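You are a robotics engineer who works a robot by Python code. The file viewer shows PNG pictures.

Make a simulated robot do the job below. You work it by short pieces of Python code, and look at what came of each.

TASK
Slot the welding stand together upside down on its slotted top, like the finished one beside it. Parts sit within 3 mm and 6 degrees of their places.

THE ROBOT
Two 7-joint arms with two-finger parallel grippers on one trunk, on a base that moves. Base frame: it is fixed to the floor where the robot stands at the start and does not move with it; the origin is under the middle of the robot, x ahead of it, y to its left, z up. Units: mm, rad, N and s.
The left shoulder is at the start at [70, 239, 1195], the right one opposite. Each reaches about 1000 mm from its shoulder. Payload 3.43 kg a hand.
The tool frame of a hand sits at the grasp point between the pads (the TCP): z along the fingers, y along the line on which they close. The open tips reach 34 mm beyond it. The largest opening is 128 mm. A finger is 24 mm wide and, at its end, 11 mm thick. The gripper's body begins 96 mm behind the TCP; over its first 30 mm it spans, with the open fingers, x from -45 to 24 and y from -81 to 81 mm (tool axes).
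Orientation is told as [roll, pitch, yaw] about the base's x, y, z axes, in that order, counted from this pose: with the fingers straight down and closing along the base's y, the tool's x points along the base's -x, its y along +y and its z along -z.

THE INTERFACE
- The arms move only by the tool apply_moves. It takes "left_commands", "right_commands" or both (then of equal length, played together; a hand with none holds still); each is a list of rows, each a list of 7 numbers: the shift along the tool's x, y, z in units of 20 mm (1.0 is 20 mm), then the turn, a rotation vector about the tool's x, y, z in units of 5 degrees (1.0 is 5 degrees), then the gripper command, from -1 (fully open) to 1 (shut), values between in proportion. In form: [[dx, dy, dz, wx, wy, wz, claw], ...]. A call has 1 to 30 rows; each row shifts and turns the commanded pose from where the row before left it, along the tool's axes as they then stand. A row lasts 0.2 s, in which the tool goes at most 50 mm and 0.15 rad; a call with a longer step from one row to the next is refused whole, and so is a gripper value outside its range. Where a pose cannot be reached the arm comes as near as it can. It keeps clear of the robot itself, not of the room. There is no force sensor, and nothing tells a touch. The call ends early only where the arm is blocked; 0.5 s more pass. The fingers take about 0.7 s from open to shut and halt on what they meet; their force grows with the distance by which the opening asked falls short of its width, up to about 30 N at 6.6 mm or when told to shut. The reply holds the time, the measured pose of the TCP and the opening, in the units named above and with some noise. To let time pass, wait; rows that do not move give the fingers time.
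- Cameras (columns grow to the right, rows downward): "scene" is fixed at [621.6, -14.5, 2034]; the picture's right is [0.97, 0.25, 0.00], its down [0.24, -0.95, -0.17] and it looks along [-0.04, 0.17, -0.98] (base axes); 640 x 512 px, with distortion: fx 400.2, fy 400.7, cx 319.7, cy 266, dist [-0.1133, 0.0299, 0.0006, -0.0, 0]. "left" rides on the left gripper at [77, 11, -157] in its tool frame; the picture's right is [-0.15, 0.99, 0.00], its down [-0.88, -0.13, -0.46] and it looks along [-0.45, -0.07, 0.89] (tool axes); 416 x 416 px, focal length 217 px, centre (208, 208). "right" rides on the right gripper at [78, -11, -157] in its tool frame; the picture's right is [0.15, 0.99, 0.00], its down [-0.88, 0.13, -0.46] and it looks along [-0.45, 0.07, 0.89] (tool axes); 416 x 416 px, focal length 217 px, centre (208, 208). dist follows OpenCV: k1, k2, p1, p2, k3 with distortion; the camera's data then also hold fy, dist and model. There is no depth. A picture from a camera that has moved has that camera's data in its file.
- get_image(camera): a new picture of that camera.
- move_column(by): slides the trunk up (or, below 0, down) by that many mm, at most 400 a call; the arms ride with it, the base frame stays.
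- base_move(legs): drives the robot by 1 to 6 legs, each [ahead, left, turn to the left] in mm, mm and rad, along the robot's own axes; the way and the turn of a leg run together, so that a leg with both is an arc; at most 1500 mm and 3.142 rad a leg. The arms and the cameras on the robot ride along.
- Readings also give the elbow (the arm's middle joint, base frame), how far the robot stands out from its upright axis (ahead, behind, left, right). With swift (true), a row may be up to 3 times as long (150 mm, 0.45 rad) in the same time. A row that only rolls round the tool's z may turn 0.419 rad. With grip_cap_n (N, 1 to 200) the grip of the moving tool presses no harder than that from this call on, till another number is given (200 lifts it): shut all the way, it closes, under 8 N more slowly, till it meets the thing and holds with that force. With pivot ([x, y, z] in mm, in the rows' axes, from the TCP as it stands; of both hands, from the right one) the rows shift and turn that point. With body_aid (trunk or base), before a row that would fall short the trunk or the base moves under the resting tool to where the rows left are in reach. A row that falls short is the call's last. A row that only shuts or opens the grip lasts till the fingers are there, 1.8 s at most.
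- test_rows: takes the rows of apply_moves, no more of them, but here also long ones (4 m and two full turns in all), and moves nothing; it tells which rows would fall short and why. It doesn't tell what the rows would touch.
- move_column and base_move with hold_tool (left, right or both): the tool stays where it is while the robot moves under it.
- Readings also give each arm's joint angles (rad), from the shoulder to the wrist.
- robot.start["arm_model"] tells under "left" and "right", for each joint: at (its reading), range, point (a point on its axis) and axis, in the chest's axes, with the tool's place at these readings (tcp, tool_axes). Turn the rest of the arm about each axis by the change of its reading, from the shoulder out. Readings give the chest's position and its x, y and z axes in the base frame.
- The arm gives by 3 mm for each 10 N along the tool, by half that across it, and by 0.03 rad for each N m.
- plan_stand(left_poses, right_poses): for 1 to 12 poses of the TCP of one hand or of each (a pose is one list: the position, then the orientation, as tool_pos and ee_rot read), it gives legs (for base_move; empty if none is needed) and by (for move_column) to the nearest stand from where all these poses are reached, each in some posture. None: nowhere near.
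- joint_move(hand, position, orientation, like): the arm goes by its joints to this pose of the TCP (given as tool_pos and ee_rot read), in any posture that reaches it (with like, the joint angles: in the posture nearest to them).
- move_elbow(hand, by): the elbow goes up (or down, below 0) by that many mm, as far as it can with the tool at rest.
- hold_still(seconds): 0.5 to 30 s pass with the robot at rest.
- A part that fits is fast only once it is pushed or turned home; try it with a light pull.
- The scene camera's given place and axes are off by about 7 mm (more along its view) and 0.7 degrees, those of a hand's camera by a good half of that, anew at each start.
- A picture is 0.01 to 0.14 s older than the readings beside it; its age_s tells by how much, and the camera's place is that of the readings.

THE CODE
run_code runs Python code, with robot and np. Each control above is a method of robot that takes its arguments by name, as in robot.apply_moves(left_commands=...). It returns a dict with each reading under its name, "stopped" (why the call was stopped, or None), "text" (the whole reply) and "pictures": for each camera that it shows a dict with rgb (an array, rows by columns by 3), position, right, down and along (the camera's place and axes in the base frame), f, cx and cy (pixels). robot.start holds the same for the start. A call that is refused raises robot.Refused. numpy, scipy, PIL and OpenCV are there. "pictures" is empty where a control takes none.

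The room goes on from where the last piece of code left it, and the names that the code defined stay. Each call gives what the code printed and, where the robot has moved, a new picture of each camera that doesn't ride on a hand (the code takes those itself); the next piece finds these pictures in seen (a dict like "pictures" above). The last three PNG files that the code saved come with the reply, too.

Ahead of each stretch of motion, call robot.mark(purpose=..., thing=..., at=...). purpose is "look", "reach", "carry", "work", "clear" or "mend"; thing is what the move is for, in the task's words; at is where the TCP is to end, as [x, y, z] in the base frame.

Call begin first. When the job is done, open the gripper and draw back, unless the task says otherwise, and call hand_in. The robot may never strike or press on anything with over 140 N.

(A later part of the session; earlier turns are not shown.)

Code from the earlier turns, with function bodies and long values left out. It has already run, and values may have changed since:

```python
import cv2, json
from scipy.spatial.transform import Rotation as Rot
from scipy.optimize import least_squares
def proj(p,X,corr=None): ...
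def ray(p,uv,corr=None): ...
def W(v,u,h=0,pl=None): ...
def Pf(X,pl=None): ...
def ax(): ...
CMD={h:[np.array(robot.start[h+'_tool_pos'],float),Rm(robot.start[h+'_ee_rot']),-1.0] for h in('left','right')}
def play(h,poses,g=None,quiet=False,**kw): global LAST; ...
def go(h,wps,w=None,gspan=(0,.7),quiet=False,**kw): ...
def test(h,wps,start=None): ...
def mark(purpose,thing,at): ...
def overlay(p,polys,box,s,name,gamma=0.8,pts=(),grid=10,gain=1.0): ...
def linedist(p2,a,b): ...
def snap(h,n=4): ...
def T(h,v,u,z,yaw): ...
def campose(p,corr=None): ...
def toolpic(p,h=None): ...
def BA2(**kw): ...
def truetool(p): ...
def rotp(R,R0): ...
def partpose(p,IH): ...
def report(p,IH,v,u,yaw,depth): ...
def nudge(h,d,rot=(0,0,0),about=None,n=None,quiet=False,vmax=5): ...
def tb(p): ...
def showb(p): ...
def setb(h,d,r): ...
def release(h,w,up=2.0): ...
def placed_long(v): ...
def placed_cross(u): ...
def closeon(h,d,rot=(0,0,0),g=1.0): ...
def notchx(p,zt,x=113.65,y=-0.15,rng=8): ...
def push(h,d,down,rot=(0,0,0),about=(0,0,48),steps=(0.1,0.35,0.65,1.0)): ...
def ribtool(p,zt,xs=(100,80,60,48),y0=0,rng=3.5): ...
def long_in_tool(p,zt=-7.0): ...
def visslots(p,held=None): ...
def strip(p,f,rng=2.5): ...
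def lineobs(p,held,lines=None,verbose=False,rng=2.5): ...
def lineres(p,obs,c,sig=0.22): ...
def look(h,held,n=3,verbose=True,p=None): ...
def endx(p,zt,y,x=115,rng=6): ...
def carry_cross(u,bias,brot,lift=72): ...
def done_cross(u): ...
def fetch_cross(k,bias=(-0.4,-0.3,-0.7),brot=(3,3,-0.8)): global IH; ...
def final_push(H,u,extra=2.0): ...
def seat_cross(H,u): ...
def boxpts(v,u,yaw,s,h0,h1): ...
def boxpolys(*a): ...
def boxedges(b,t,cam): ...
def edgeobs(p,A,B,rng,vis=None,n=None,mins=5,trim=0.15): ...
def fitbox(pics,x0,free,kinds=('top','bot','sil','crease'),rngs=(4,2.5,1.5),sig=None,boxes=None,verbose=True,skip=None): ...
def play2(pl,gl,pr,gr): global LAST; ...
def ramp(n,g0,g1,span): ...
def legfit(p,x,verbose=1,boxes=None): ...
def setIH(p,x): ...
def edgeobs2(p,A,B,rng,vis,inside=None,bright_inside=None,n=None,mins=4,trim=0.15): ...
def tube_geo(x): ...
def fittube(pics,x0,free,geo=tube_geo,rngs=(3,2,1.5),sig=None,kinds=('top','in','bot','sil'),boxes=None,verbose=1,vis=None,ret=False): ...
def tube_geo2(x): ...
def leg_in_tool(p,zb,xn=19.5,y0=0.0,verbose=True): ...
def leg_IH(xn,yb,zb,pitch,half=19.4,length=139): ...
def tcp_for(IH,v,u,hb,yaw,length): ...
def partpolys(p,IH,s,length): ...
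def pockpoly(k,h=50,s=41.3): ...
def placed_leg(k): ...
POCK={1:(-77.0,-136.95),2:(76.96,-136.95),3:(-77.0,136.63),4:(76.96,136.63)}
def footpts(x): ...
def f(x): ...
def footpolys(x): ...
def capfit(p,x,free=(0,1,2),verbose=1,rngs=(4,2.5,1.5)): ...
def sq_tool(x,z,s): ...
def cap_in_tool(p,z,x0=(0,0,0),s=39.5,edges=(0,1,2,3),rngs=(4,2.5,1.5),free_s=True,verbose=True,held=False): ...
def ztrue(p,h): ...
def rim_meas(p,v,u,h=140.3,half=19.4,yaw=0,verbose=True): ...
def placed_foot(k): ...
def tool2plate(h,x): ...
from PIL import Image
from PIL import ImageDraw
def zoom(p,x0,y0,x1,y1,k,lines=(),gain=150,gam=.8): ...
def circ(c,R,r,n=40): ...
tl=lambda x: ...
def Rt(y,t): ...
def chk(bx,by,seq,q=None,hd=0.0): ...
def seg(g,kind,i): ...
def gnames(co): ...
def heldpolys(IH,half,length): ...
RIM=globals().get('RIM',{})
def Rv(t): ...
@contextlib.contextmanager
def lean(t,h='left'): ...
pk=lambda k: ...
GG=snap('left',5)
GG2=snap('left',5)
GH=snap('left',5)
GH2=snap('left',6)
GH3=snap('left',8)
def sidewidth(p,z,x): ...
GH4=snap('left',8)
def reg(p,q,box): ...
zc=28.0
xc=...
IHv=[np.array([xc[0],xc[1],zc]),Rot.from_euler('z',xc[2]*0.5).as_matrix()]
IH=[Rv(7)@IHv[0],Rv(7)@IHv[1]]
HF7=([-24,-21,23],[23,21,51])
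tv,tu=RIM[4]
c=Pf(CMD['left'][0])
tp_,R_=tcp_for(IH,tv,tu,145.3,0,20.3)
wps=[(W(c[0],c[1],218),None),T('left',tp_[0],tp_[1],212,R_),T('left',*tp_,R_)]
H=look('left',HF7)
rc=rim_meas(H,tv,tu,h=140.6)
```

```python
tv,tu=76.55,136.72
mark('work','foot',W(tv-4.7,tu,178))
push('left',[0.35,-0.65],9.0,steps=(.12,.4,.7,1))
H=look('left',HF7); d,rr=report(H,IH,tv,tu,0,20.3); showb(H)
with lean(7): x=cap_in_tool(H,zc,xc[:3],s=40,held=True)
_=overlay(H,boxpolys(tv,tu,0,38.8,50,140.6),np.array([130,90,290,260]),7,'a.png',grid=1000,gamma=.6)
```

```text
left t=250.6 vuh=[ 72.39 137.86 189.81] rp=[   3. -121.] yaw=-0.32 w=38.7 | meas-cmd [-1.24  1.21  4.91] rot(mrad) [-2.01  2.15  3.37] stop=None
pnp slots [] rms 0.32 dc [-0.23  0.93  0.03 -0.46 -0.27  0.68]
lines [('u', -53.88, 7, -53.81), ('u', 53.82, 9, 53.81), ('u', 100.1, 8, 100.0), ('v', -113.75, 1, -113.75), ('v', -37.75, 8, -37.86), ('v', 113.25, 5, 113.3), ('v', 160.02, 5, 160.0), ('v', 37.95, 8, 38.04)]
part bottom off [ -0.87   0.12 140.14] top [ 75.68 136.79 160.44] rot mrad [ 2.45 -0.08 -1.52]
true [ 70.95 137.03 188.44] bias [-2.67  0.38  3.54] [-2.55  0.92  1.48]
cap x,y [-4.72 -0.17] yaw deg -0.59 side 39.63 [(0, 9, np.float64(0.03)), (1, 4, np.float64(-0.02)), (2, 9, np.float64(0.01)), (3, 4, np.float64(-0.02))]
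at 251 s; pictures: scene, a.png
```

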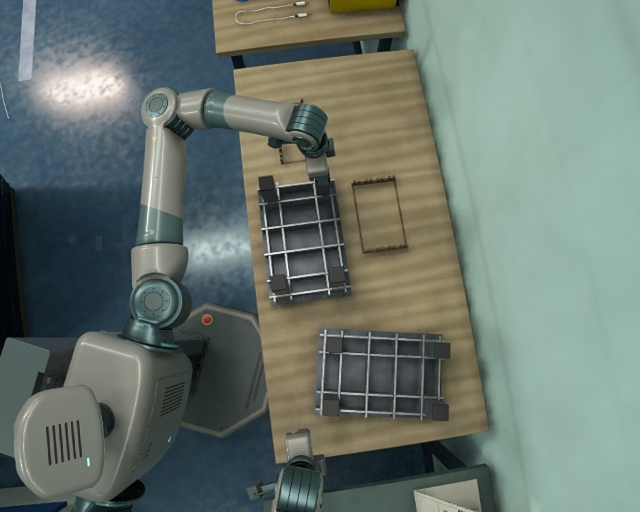

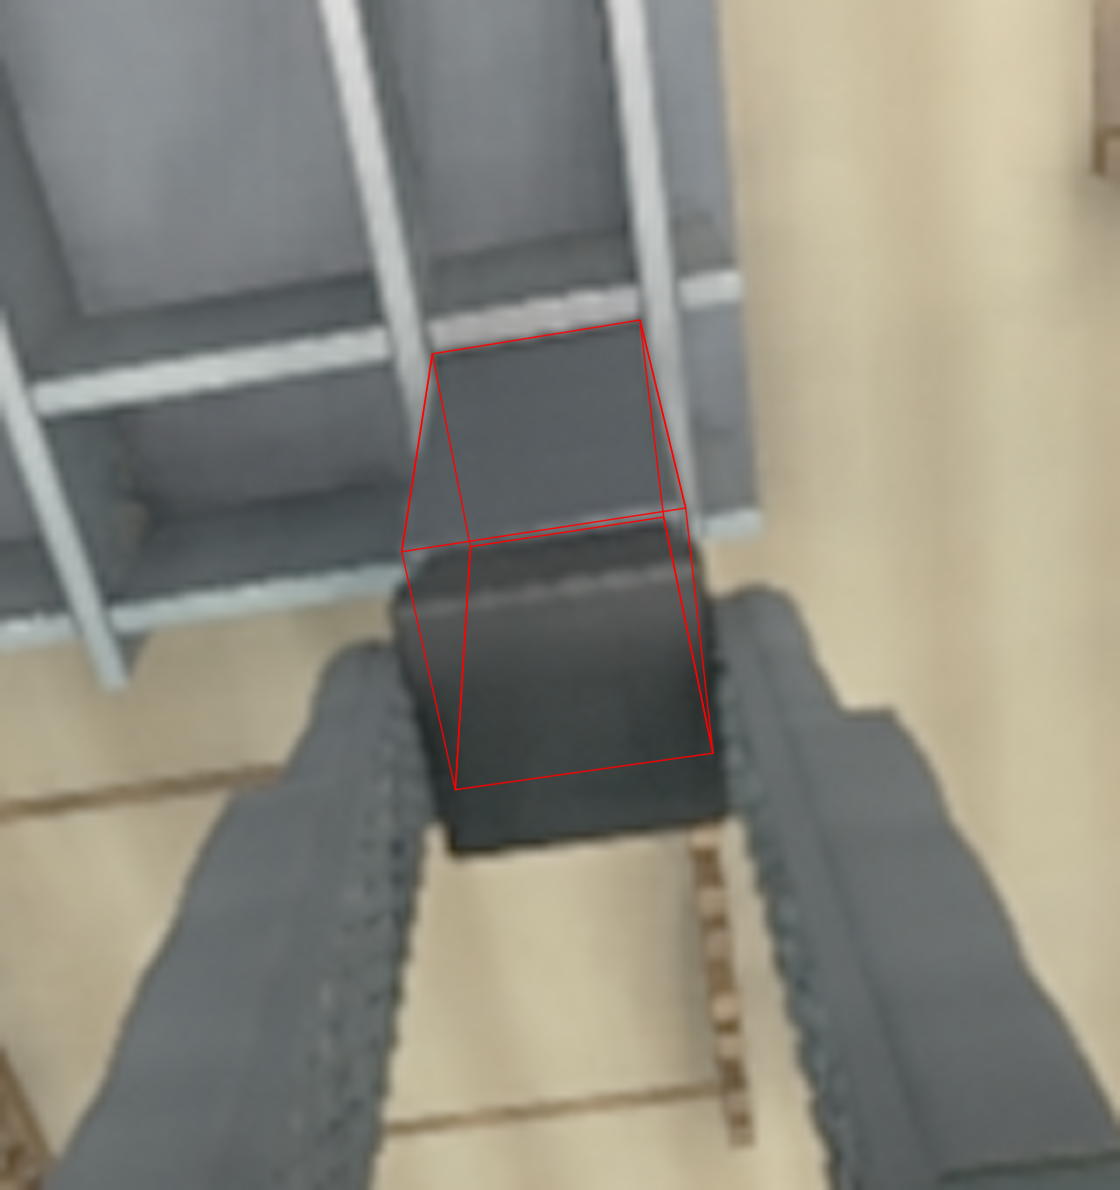

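```python
rc=rim_meas(H,tv,tu,h=140.6,verbose=False); print(rc)
mark('mend','foot',W(tv-4.7,tu,189.5))
A_=np.array(ax()).T; p0,R0_=CMD['left'][0],CMD['left'][1]
play('left',[(p0+A_@[0.1,0,4.0],R0_),(p0+A_@[0.6,0,4.8],R0_)])
H=look('left',HF7); d,rr=report(H,IH,tv,tu,0,20.3); showb(H)
with lean(7): x=cap_in_tool(H,zc,xc[:3],s=40,held=True)
rc=rim_meas(H,tv,tu,h=140.6,verbose=False); print(rc)
_=overlay(H,[],np.array([170,140,250,220]),14,'a.png',grid=1000,gamma=.6)
```

```text
[ 75.4 136.8 140.6]
left t=251.2 vuh=[ 73.42 139.07 190.91] rp=[   4. -120.] yaw=-0.32 w=38.7 | meas-cmd [-0.81  2.41  1.21] rot(mrad) [-1.01  3.14  3.49] stop=None
pnp slots [] rms 0.3 dc [-0.53  0.11  0.71 -0.22  0.43 -0.65]
lines [('u', -53.88, 6, -53.82), ('u', 53.82, 9, 53.79), ('u', 100.1, 8, 100.05), ('v', -113.75, 1, -113.83), ('v', -37.75, 8, -37.8), ('v', 113.25, 5, 113.32), ('v', 160.02, 5, 160.02), ('v', 37.95, 8, 38.04)]
part bottom off [  0.65   0.52 140.58] top [ 77.22 137.16 160.88] rot mrad [ 3.89  1.06 -1.39]
true [ 72.53 137.36 188.89] bias [-1.7   0.71 -0.81] [-1.11  2.06  1.61]
cap x,y [-4.7  -0.16] yaw deg -0.58 side 39.6 [(0, 9, np.float64(0.01)), (1, 4, np.float64(-0.05)), (2, 9, np.float64(0.03)), (3, 4, np.float64(-0.03))]
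[ 76.72 136.75 140.6 ]
at 251 s; pictures: scene, a.png
```

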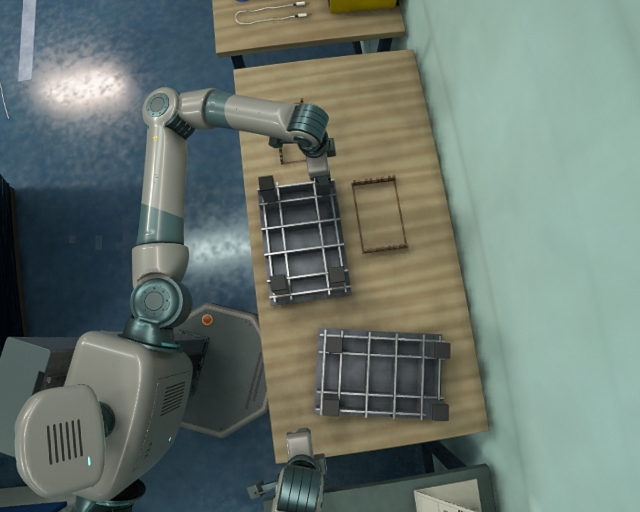

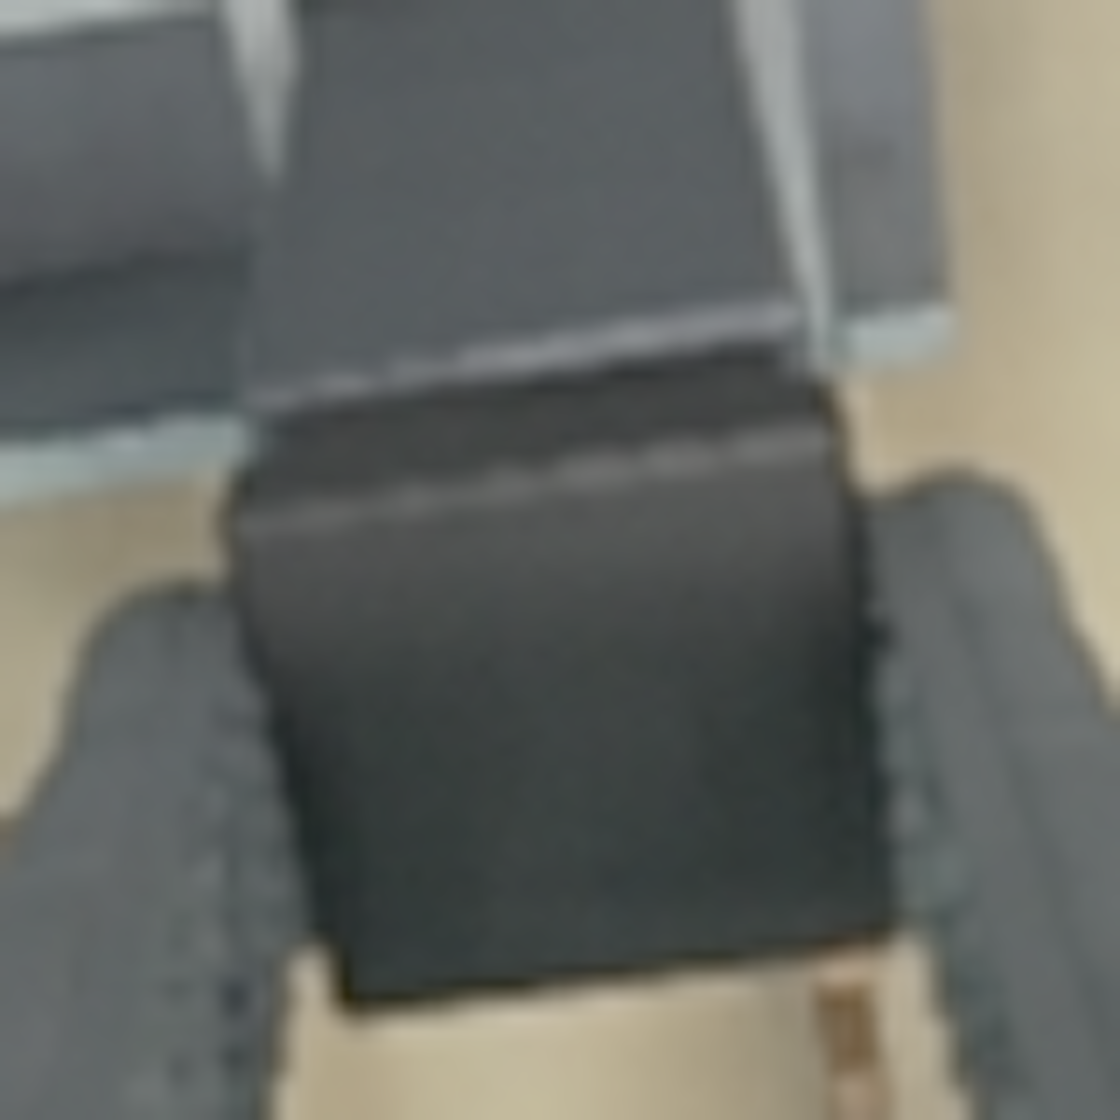

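```python
from scipy.ndimage import map_coordinates
H=look('left',HF7,n=16,verbose=False); d,rr=report(H,IH,tv,tu,0,20.3)
def rect(p,h,v0,v1,u0,u1,st=.1):
    vs=np.arange(v0,v1,st); us=np.arange(u0,u1,st); V,U=np.meshgrid(vs,us,indexing='ij')
    uv=proj(p,W(V.ravel(),U.ravel(),np.full(V.size,h))); g=p['rgb'].mean(2)
    return vs,us,map_coordinates(g,[uv[:,1],uv[:,0]],order=3).reshape(V.shape)
vs,us,Rr_=rect(H,141,45,80,110,164)
im=np.clip((Rr_-20)/110,0,1)*255; im=Image.fromarray(im.astype(np.uint8)).resize((1620,1050),Image.BICUBIC).convert('RGB'); dr=ImageDraw.Draw(im)
for u_ in range(110,164,5): dr.line([(u_-110)*30,0,(u_-110)*30,15],fill='red'); dr.text(((u_-110)*30+3,15),str(u_),fill='red')
for v_ in range(45,80,5): dr.line([0,(v_-45)*30,15,(v_-45)*30],fill='red'); dr.text((17,(v_-45)*30),str(v_),fill='red')
im.save('a.png')
for u0 in range(119,155,5):
    pr=Rr_[:,(us>=u0)&(us<u0+5)].mean(1); g=np.gradient(pr); m=(vs>54)&(vs<63); i0=np.argmax(np.where(m,g,-9)); i1=np.argmin(np.where(m&(vs>vs[i0]),g,9)); m2=(vs>64)&(vs<70); i2=np.argmax(np.where(m2,g,-9))
    print(u0+2.5,'outer',vs[i0].round(2),'inner',vs[i1].round(2),'peak',vs[i0+np.argmax(pr[i0:i1+1])].round(2),pr[i0:i1+1].max().round(0),pr[i0-20].round(0),pr[i1+20].round(0),'cap edge',vs[i2].round(2))
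```

```text
part bottom off [  0.66   0.52 140.6 ] top [ 77.23 137.16 160.9 ] rot mrad [ 3.92  1.13 -1.43]
121.5 outer 57.7 inner 59.5 peak 58.5 61.0 44.0 27.0 cap edge 66.8
126.5 outer 57.8 inner 59.4 peak 58.4 63.0 46.0 26.0 cap edge 66.7
131.5 outer 57.5 inner 59.4 peak 58.3 68.0 46.0 26.0 cap edge 66.8
136.5 outer 57.5 inner 59.5 peak 58.4 86.0 46.0 24.0 cap edge 66.7
141.5 outer 57.3 inner 59.5 peak 58.3 86.0 46.0 23.0 cap edge 66.4
146.5 outer 57.2 inner 59.5 peak 58.3 88.0 47.0 23.0 cap edge 66.5
151.5 outer 57.2 inner 59.5 peak 58.3 86.0 48.0 26.0 cap edge 66.5
156.5 outer 57.8 inner 62.9 peak 58.5 90.0 81.0 51.0 cap edge 67.0
at 251 s; pictures: a.png
```

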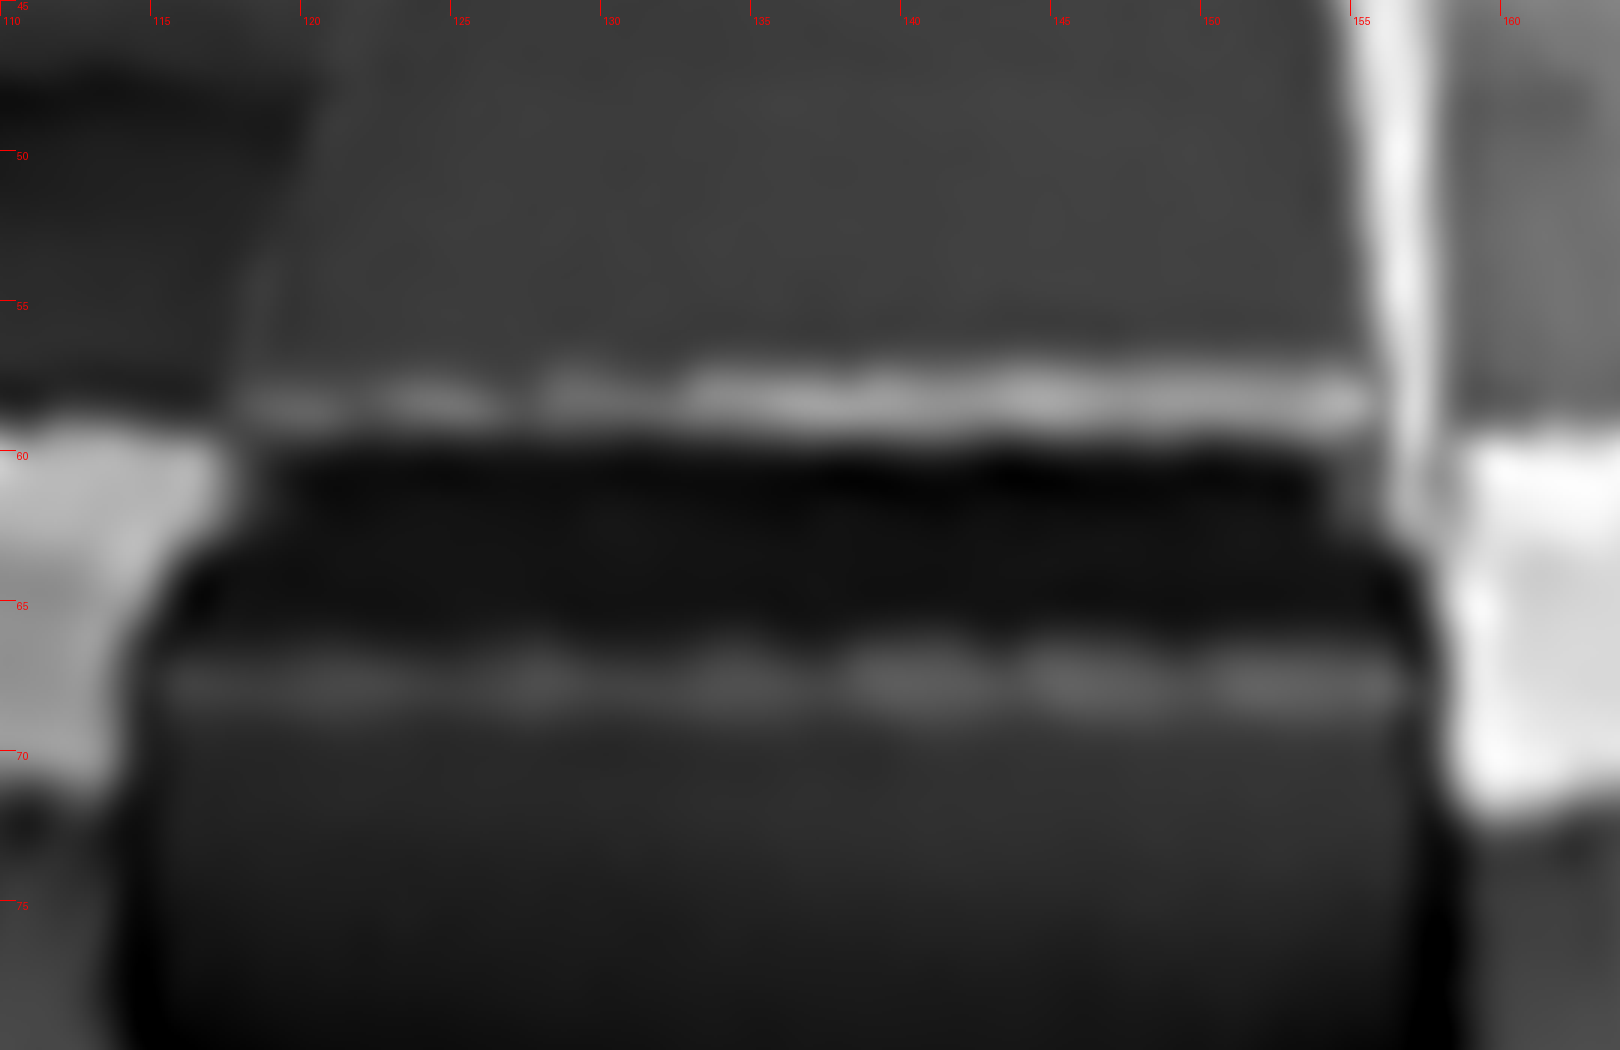

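```python
def plug_edge(p,x,zc,L=20.3,half=17.0):
    q=toolpic(p); z=zc+L
    ob=edgeobs2(q,np.array([x[0]+half,x[1]-14,z]),np.array([x[0]+half,x[1]+14,z]),2.5,lambda X:True,n=9,trim=0.05,mins=3)
    t,d=ray(q,np.array([o[1] for o in ob])); B=t+d*((z-t[2])/d[:,2:3])
    ys=[]
    for s in(-1,1):
        ob=edgeobs2(q,np.array([x[0]+half,x[1]+s*half,z-1.5]),np.array([x[0]+half,x[1]+s*half,z-4.5]),2.5,lambda X:True,n=3,trim=0,mins=2)
        t,d=ray(q,np.array([o[1] for o in ob])); S_=t+d*((np.median(B[:,0])-t[0])/d[:,0:1]); ys.append(np.median(S_[:,1]))
    print('near edge - centre',(B[:,0]-x[0]).round(2),'slope',np.polyfit(B[:,1],B[:,0],1)[0].round(4),'sides',np.array(ys)-x[1],'width',ys[1]-ys[0])
xg=cap_in_tool(GG2,27.3,(-1.8,0,0),s=40,held=True,verbose=False)
try: plug_edge(GG2,xg,27.3)
except Exception as e: print(e)
with lean(7):
    for z_ in (27,28,29):
        xh=cap_in_tool(GH4,z_,(-4.6,0,0),s=40,held=True,verbose=False); print(z_,xh); plug_edge(GH4,xh,z_)
a=overlay(toolpic(GG2),[],np.array([175,155,245,215]),12,None,grid=1000,gamma=.6)
b=overlay(toolpic(GH4),[],np.array([175,155,245,215]),12,None,grid=1000,gamma=.6)
c_=overlay(toolpic(H),[],np.array([175,155,245,215]),12,None,grid=1000,gamma=.6)
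Image.fromarray(np.vstack([np.hstack([a,b]),np.hstack([c_,c_])])).save('a.png')
```

```text
near edge - centre [17.57 17.64 17.52 17.67 17.58 17.68 17.57 17.62 17.5 ] slope -0.0011 sides [-16.65  16.65] width 33.303723757246665
27 [-4.16 -0.22 -0.01 39.46]
near edge - centre [17.43 17.36 17.41 17.42 17.53 17.49 17.53 17.55 17.64] slope 0.009 sides [-16.51  16.74] width 33.247453643351704
28 [-4.73 -0.28 -0.01 39.68]
near edge - centre [17.59 17.51 17.56 17.57 17.68 17.64 17.68 17.7  17.8 ] slope 0.009 sides [-16.61  16.83] width 33.43896591429409
29 [-5.3  -0.33 -0.01 39.9 ]
near edge - centre [17.73 17.66 17.71 17.72 17.83 17.79 17.83 17.84 17.95] slope 0.0089 sides [-16.72  16.93] width 33.65669249811978
at 251 s; pictures: a.png
```

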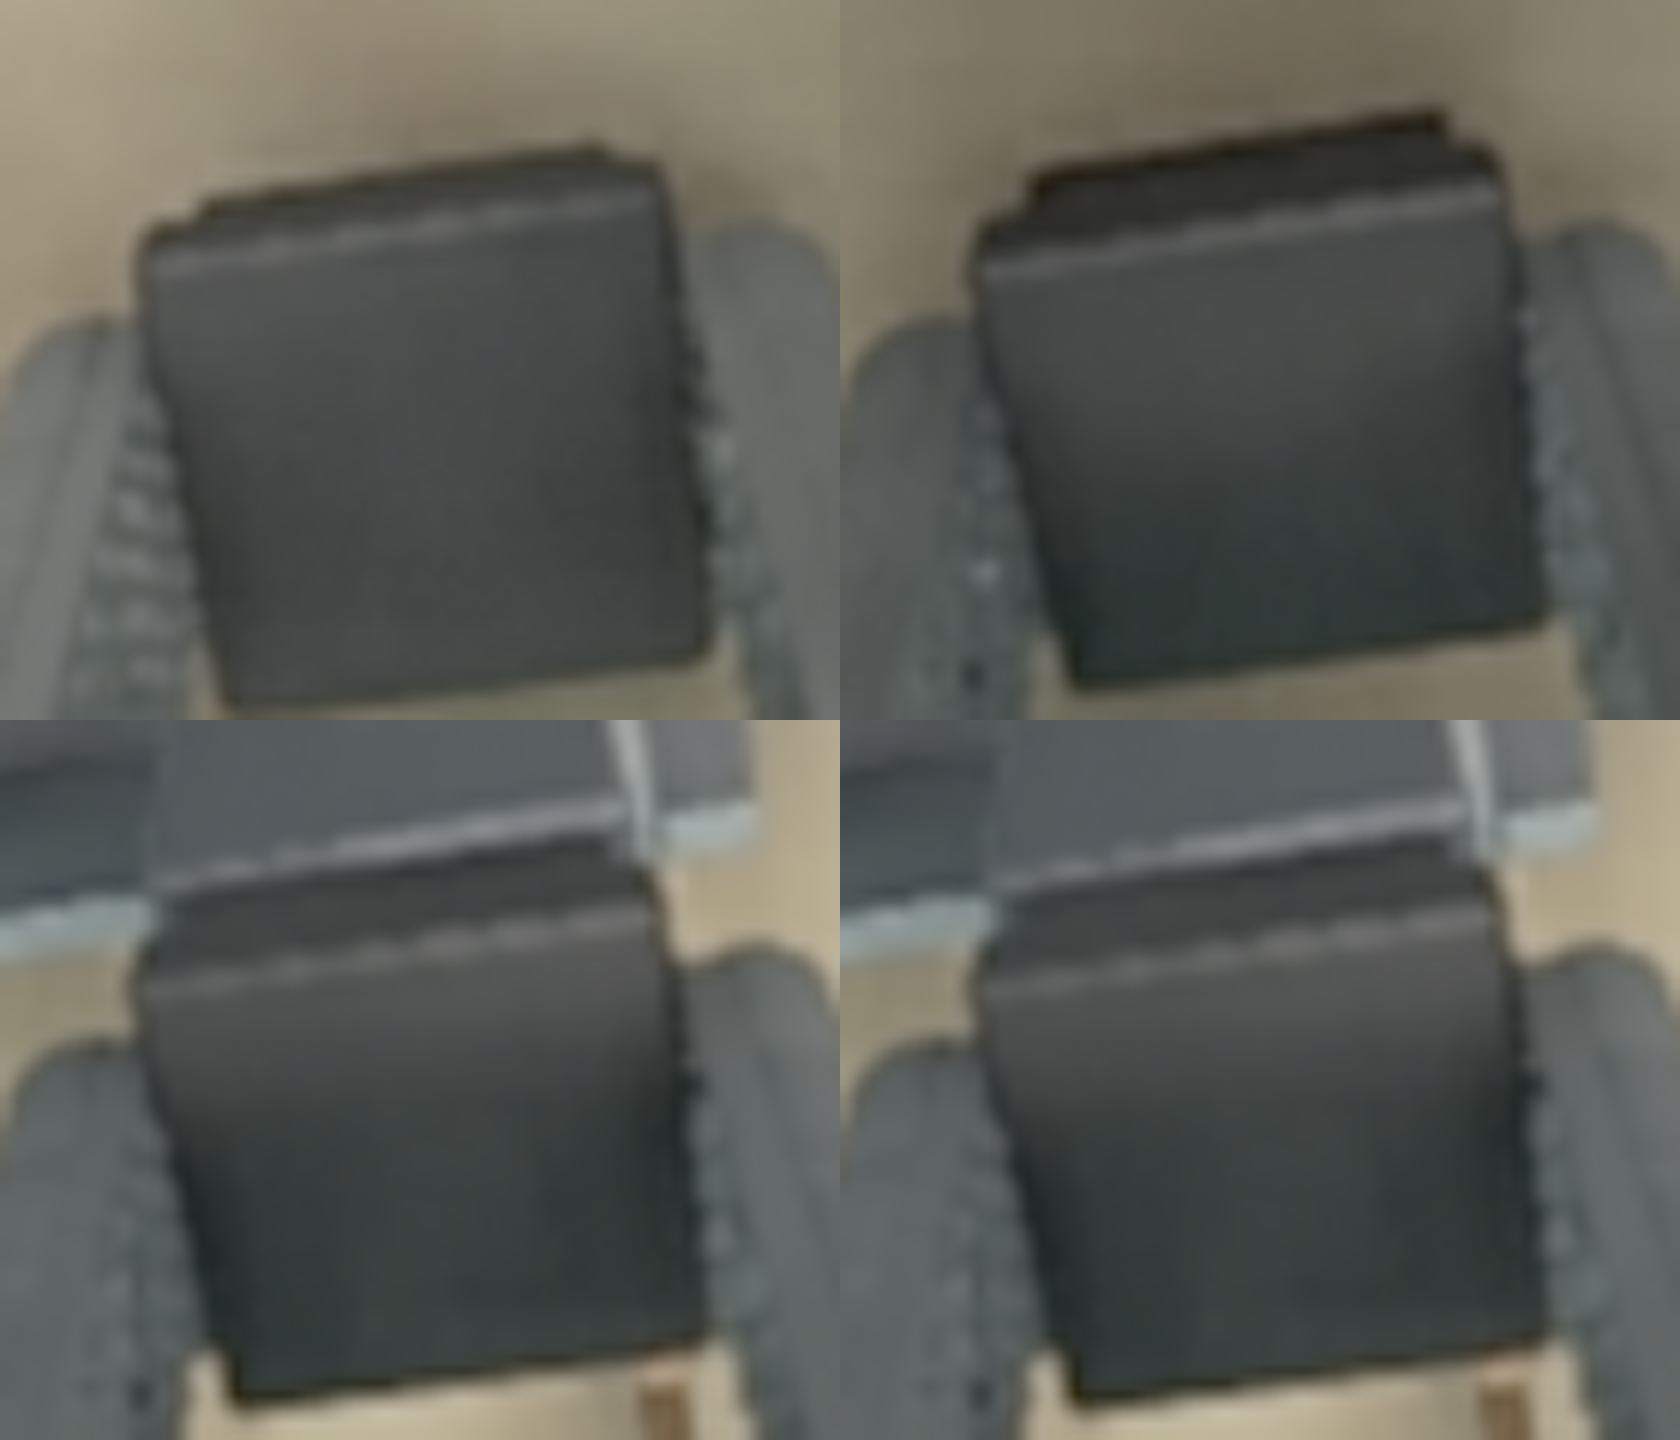

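```python
mark('work','foot',W(tv-4.4,tu,178))
push('left',[0.1,-0.3],4.6,steps=(.25,.6,1))
H=look('left',HF7); d,rr=report(H,IH,tv,tu,0,20.3); showb(H)
with lean(7): x=cap_in_tool(H,zc,xc[:3],s=40,held=True)
_=overlay(H,[],np.array([170,140,250,220]),14,'a.png',grid=1000,gamma=.6)
```

```text
left t=252.2 vuh=[ 73.51 138.49 186.21] rp=[   4. -121.] yaw=-0.32 w=38.7 | meas-cmd [-0.82  2.14  1.11] rot(mrad) [-1.02  2.14  3.49] stop=None
pnp slots [] rms 0.27 dc [-0.59  0.03 -0.25 -0.05 -0.14  0.16]
lines [('u', -53.88, 6, -53.76), ('u', 53.82, 9, 53.83), ('u', 100.1, 8, 99.98), ('v', -113.75, 1, -113.84), ('v', -37.75, 8, -37.76), ('v', 113.25, 5, 113.31), ('v', 160.02, 5, 160.01), ('v', 37.95, 8, 38.02)]
part bottom off [  0.57  -0.05 136.52] top [ 77.12 136.57 156.82] rot mrad [ 4.72  0.07 -1.01]
true [ 72.4  136.75 184.82] bias [-1.92  0.39 -0.28] [-0.28  1.06  1.99]
cap x,y [-4.71 -0.17] yaw deg -0.6 side 39.64 [(0, 9, np.float64(0.04)), (1, 4, np.float64(-0.03)), (2, 9, np.float64(0.02)), (3, 4, np.float64(-0.03))]
at 252 s; pictures: scene, a.png
```

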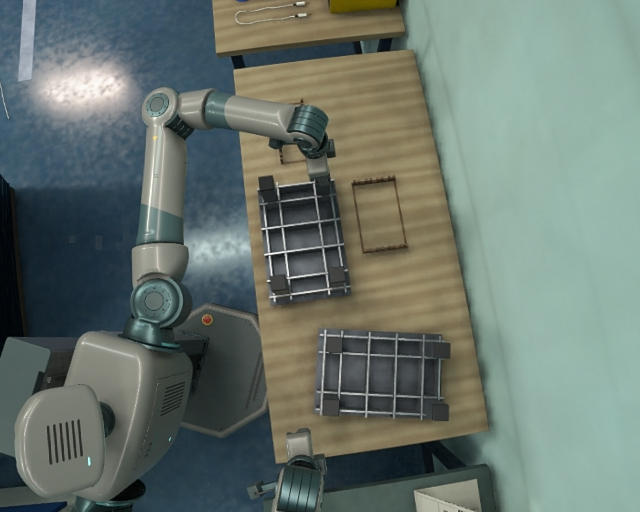

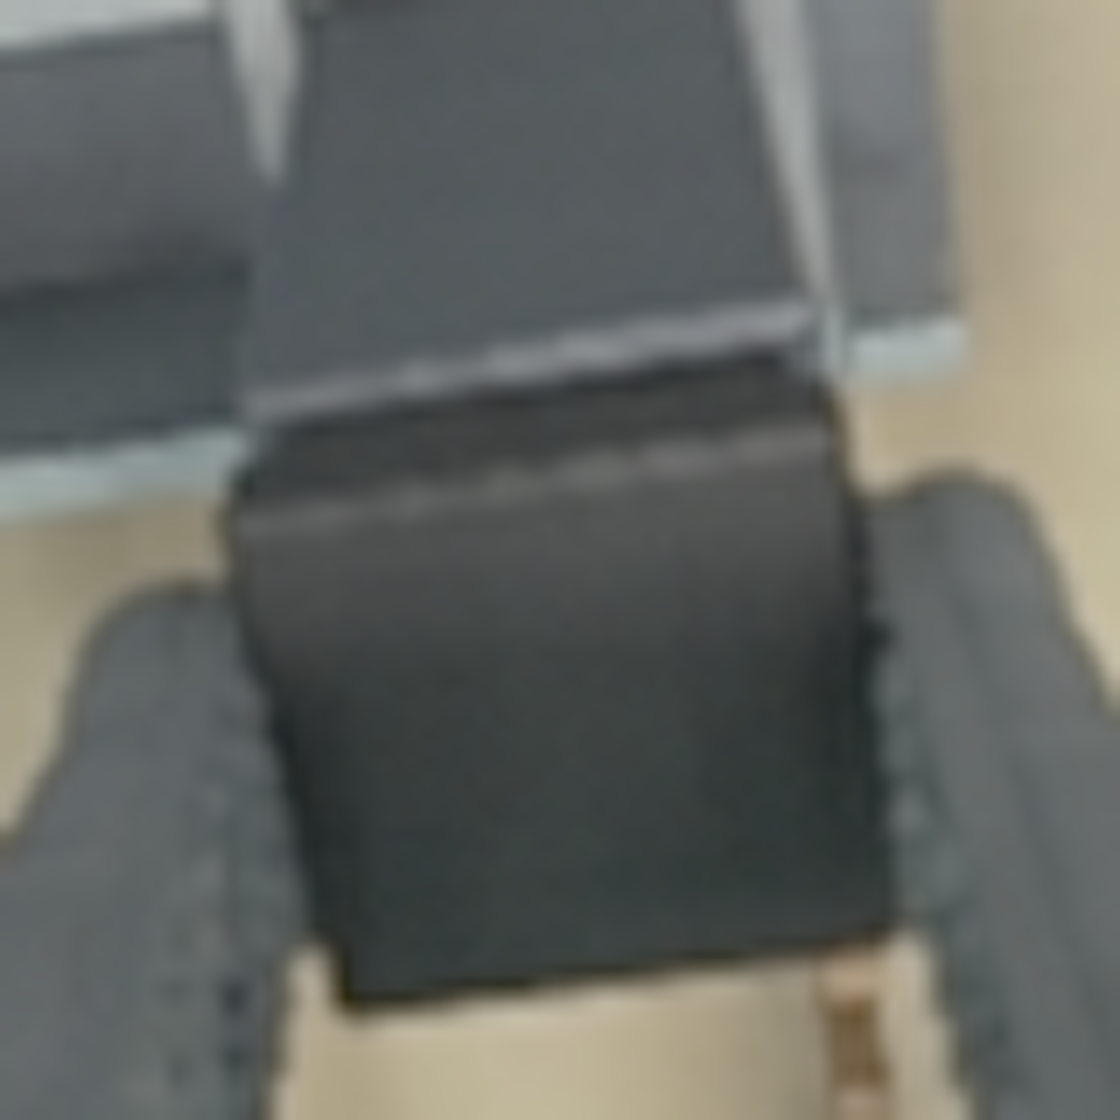

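```python
push('left',[0.0,0.0],10.4,steps=(.3,.6,.85,1))
H=look('left',HF7,n=6); d,rr=report(H,IH,tv,tu,0,20.3); showb(H)
with lean(7): x=cap_in_tool(H,zc,xc[:3],s=40,held=True)
_=overlay(H,[],np.array([170,140,250,220]),14,'a.png',grid=1000,gamma=.6)
```

```text
left t=253.2 vuh=[ 73.91 137.9  179.41] rp=[   3. -123.] yaw=-0.32 w=38.7 | meas-cmd [-0.41  1.54  4.71] rot(mrad) [-2.03  0.15  3.37] stop=None
pnp slots [] rms 0.32 dc [-0.29  0.24  1.09  0.44  0.99 -0.18]
lines [('u', -53.88, 6, -53.81), ('u', 53.82, 9, 53.82), ('u', 100.1, 7, 99.99), ('v', -113.75, 1, -113.82), ('v', -37.75, 7, -37.86), ('v', 113.25, 5, 113.34), ('v', 160.02, 5, 160.04), ('v', 37.95, 8, 38.03)]
part bottom off [  0.15  -0.32 130.03] top [ 76.67 136.35 150.33] rot mrad [ 2.37 -1.59 -1.37]
true [ 71.9  136.59 178.33] bias [-2.43  0.24  3.63] [-2.63 -0.59  1.62]
cap x,y [-4.73 -0.17] yaw deg -0.48 side 39.61 [(0, 9, np.float64(0.03)), (1, 4, np.float64(-0.03)), (2, 9, np.float64(0.03)), (3, 4, np.float64(-0.02))]
at 253 s; pictures: scene, a.png
```

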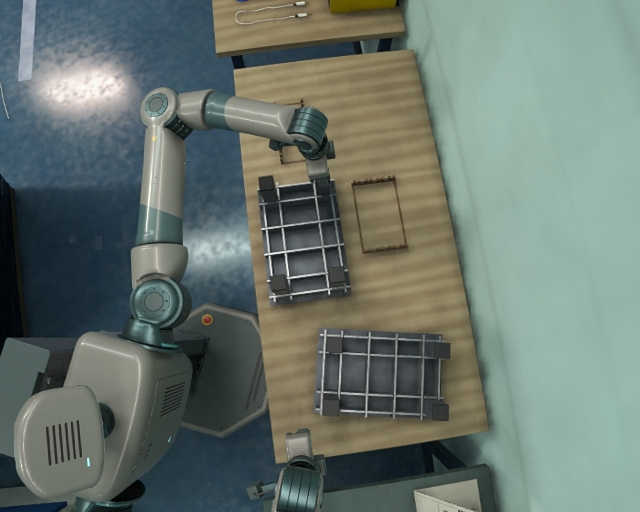

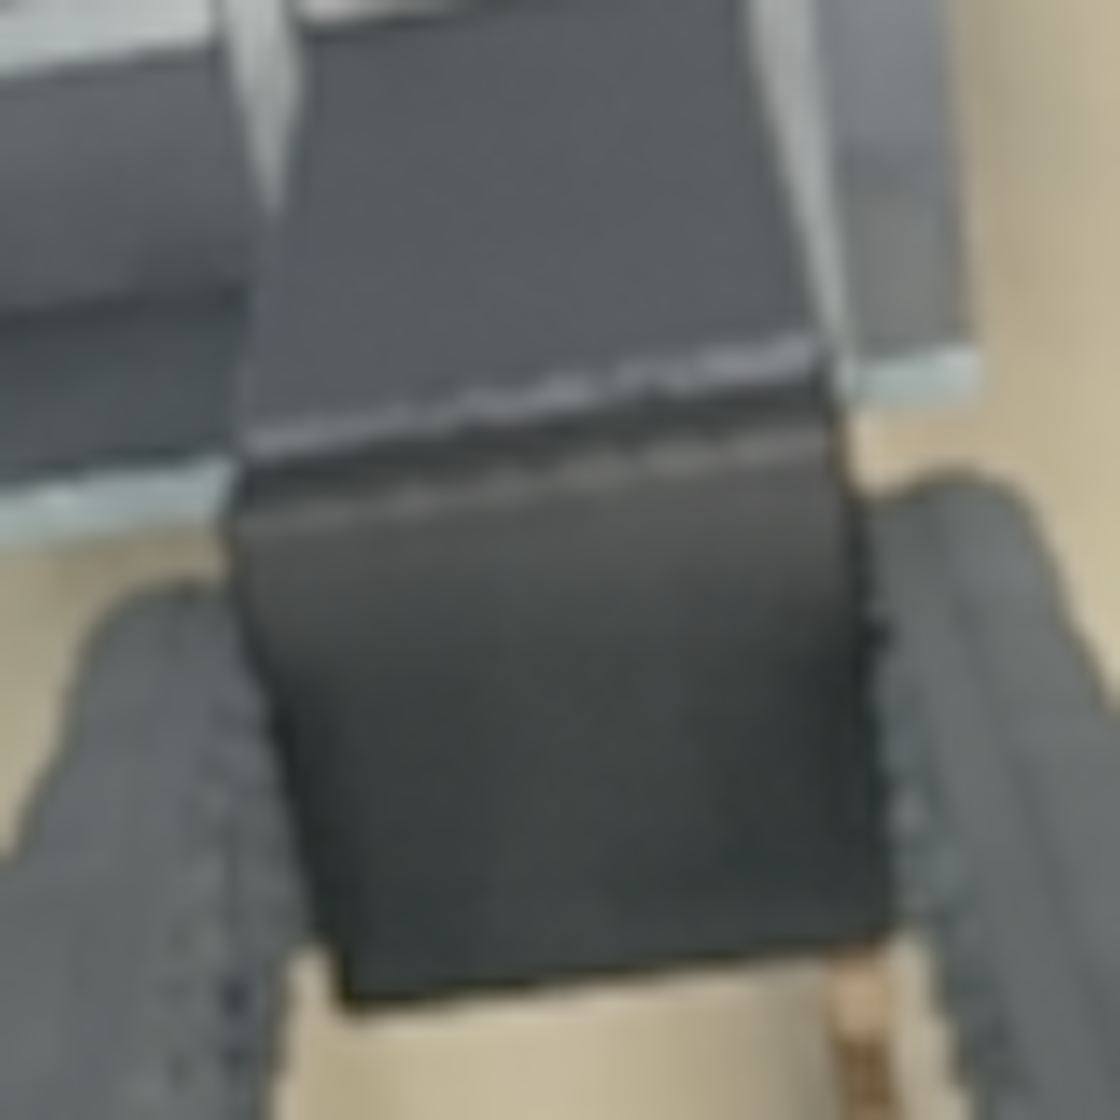

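```python
def capfit(p,v,u,yaw,h,s=39.7,edges=(0,1,2,3),rngs=(3,2,1.5),pol=None,trim=.15):
    x=np.array([v,u,yaw,s],float)
    for rng in rngs:
        _,Q=boxpts(x[0],x[1],x[2],x[3],h-1,h); O_=[]
        for i in edges: O_+=[(i,u_) for t,u_ in edgeobs2(p,Q[i],Q[(i+1)%4],rng,lambda X:(proj(p,X).min()>3 and proj(p,X).max()<412),Q.mean(0),None if pol is None else pol[i],n=11,mins=2,trim=trim)]
        def res(y):
            _,Q=boxpts(y[0],y[1],y[2],y[3],h-1,h); r=np.array([linedist(u_,*proj(p,np.array([Q[i],Q[(i+1)%4]]))) for i,u_ in O_]); res.r=r; r=r/.3
            return np.r_[np.sign(r)*np.sqrt(2*np.log1p(r*r/2)),(y[3]-s)/3]
        x=least_squares(res,x).x; res(x)
    print('h',h,x,[(i,len(e),np.median(e).round(2)) for i in edges for e in [np.array([r_ for o,r_ in zip(O_,res.r) if o[0]==i])] if len(e)]); return x
xf=capfit(GH,313.2,-364.3,-10.6,150,39.5)
a=overlay(GH,[boxpts(*xf,149,150)[1]],np.array([210,0,370,125]),6,None,grid=1000,gamma=.6)
b=overlay(GH,[],np.array([0,0,160,125]),6,None,grid=1000,gamma=.6)
Image.fromarray(np.hstack([b,a])).save('a.png')
_=overlay(GH2,[boxpts(*xf,149,150)[1]],np.array([0,0,416,300]),4,'b.png',grid=1000,gamma=.6)
print(Pf(campose(GH)[0]),Pf(campose(GH2)[0]))
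```

```text
h 150 [ 313.91 -364.11  -10.92   38.33] [(0, 11, np.float64(-0.16)), (1, 11, np.float64(0.19)), (2, 11, np.float64(-0.19)), (3, 5, np.float64(0.27))]
[ 311.53 -404.07  272.47] [ 313.53 -402.31  185.87]
at 253 s; pictures: a.png, b.png
```

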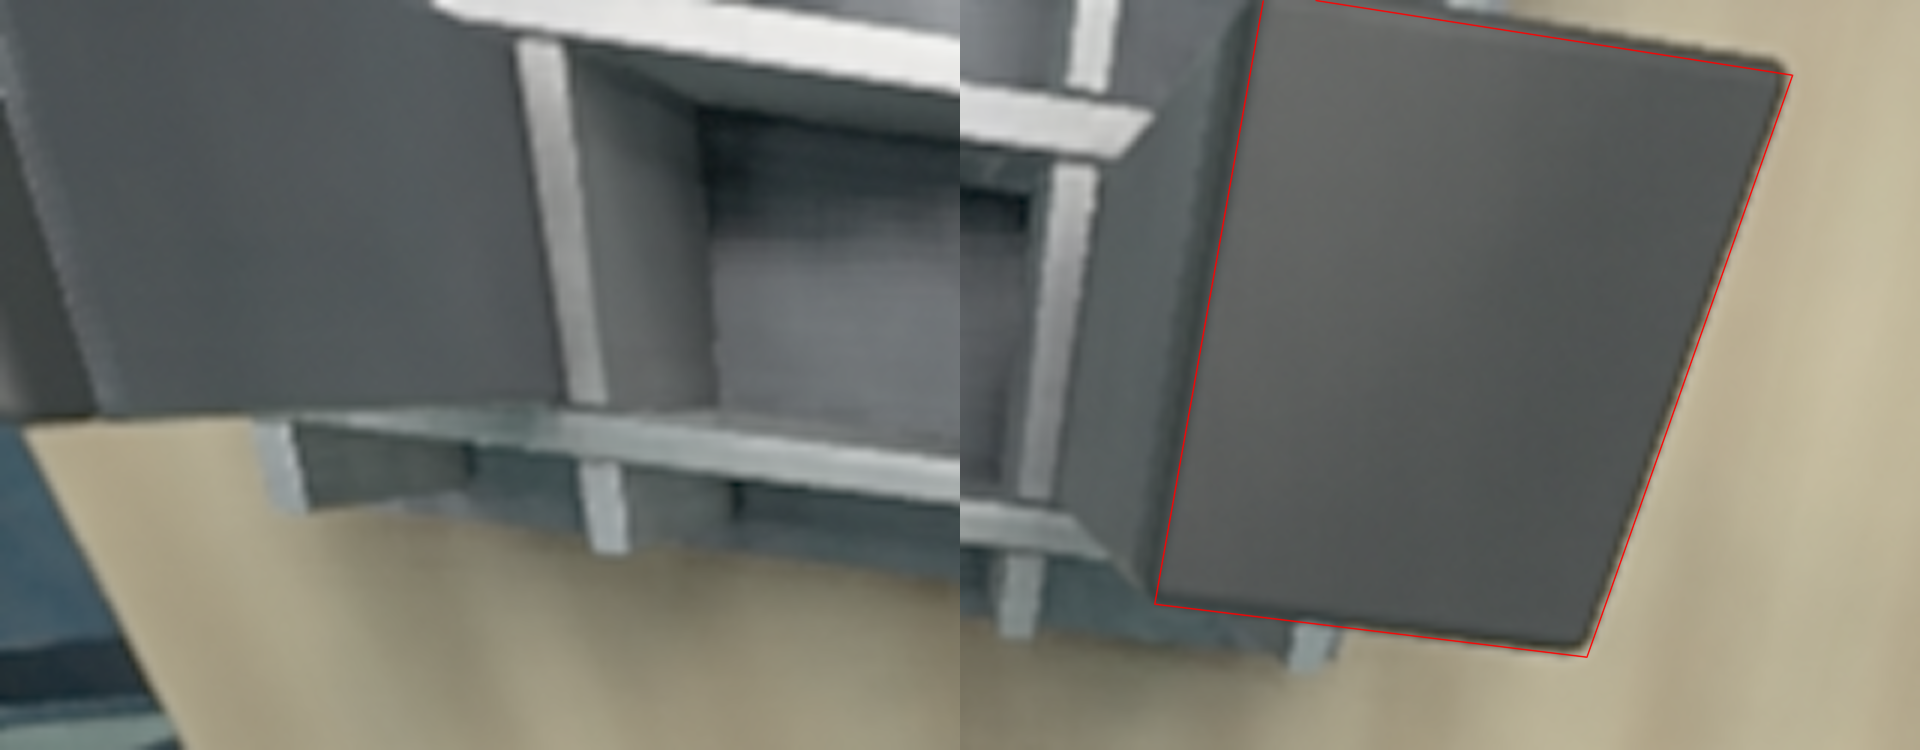

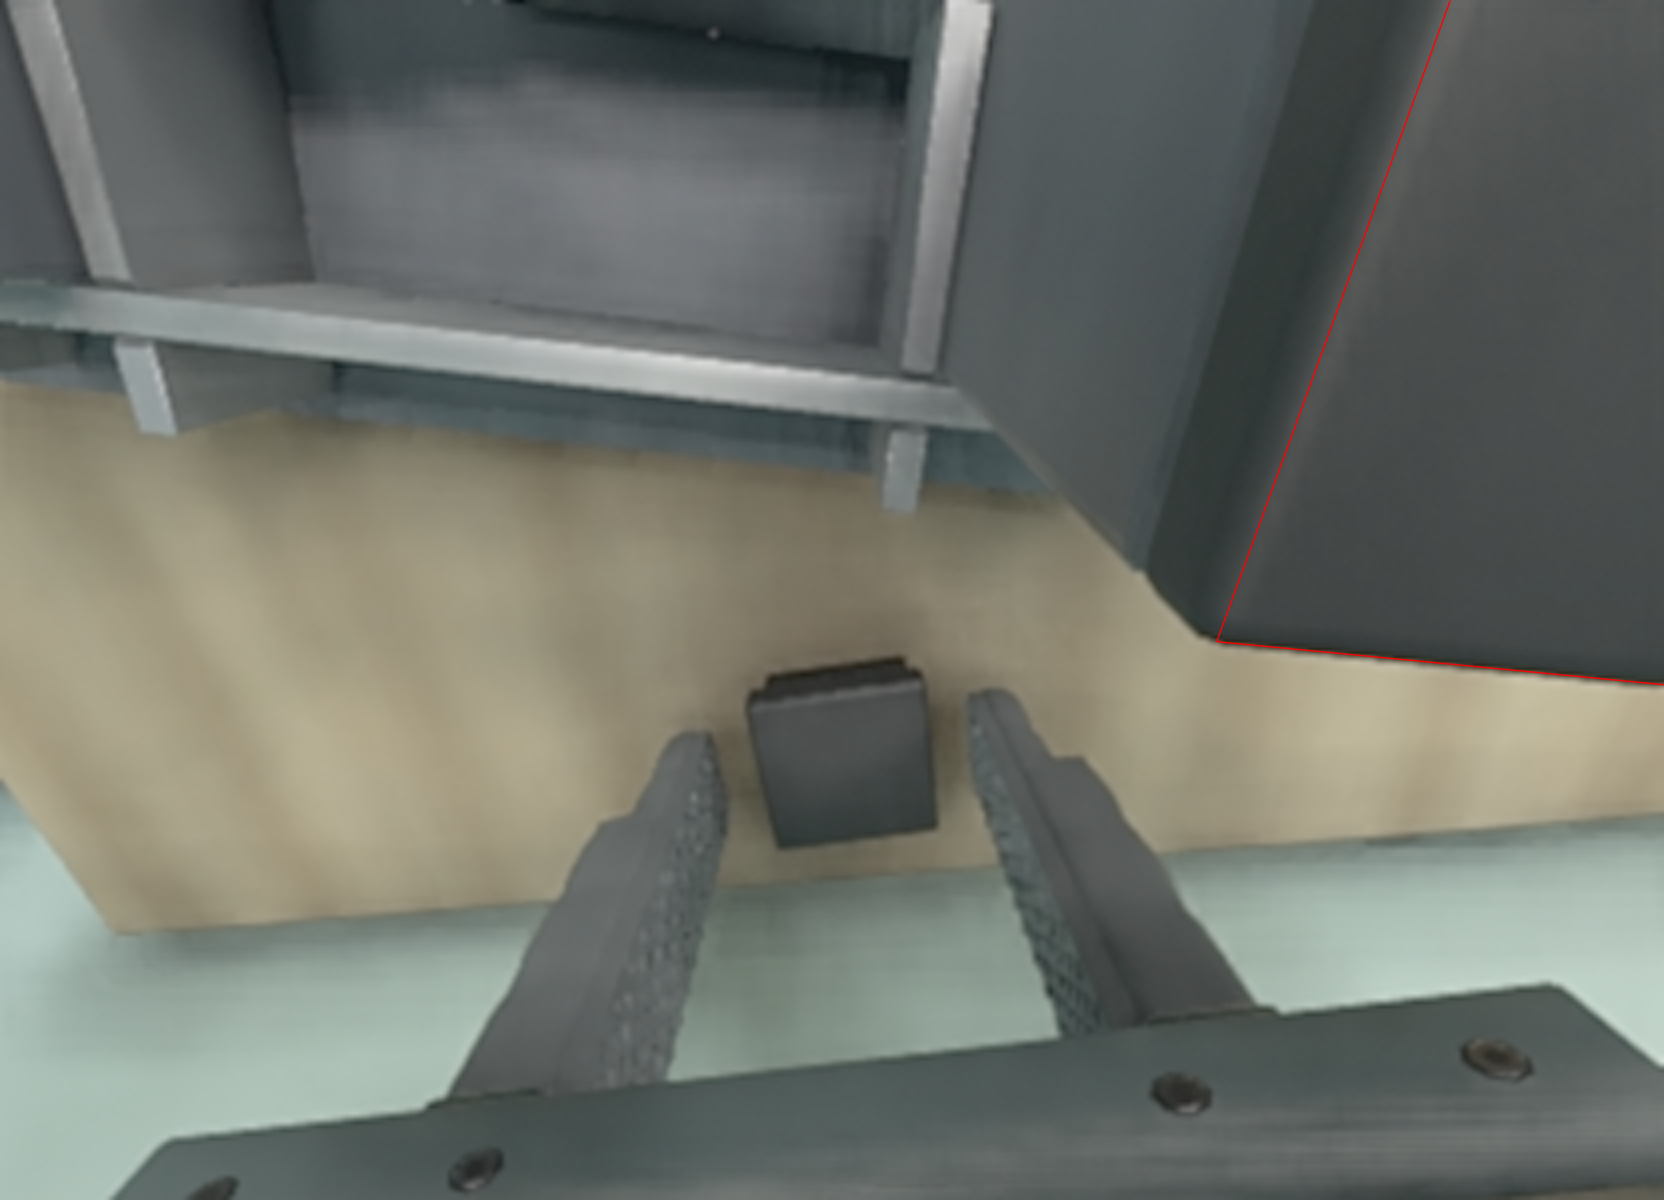

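```python
t,d_=ray(GH2,np.array([[1235/4-.375,300/4-.375],[1215/4-.375,300/4-.375],[1150/4-.375,560/4-.375]])); t=Pf(t); d_=d_@np.array(ax()).T
a_=np.radians(xf[2]); n_=np.array([np.sin(a_),-np.cos(a_),0]); p0_=np.array([xf[0],xf[1],0])+n_*19.5
print('finished seam',(t+d_*(((p0_-t)@n_)/(d_@n_))[:,None])[:,2])
fin=T('left',-130,130,275,Rt(0,7))
c=Pf(CMD['left'][0]); _=test('left',[(W(c[0],c[1],215),None),fin])
mark('clear','foot',fin[0])
release('left',58,up=4.0); placed_foot(4)
H2=look('left',HF7,n=6,verbose=False); showb(H2)
t_,R_=truetool(H2); print('cap top if unmoved at tool z',Pf(t_)[2]-150.3)
with lean(7): x=cap_in_tool(H2,Pf(t_)[2]-150.3,xc[:3],s=40)
_=overlay(H2,[],np.array([160,130,260,230]),11,'a.png',grid=1000,gamma=.6)
```

```text
finished seam [141.7  139.47 141.04]
every row is in reach
true [ 71.55 136.68 177.46] bias [-2.78  0.33 -1.24] [-3.78  2.41  1.9 ]
cap top if unmoved at tool z 27.162826275511577
cap x,y [-5.55  0.21] yaw deg -0.86 side 38.86 [(0, 9, np.float64(0.01)), (1, 9, np.float64(0.0)), (2, 9, np.float64(0.01)), (3, 9, np.float64(0.03))]
at 255 s; pictures: scene, a.png
```

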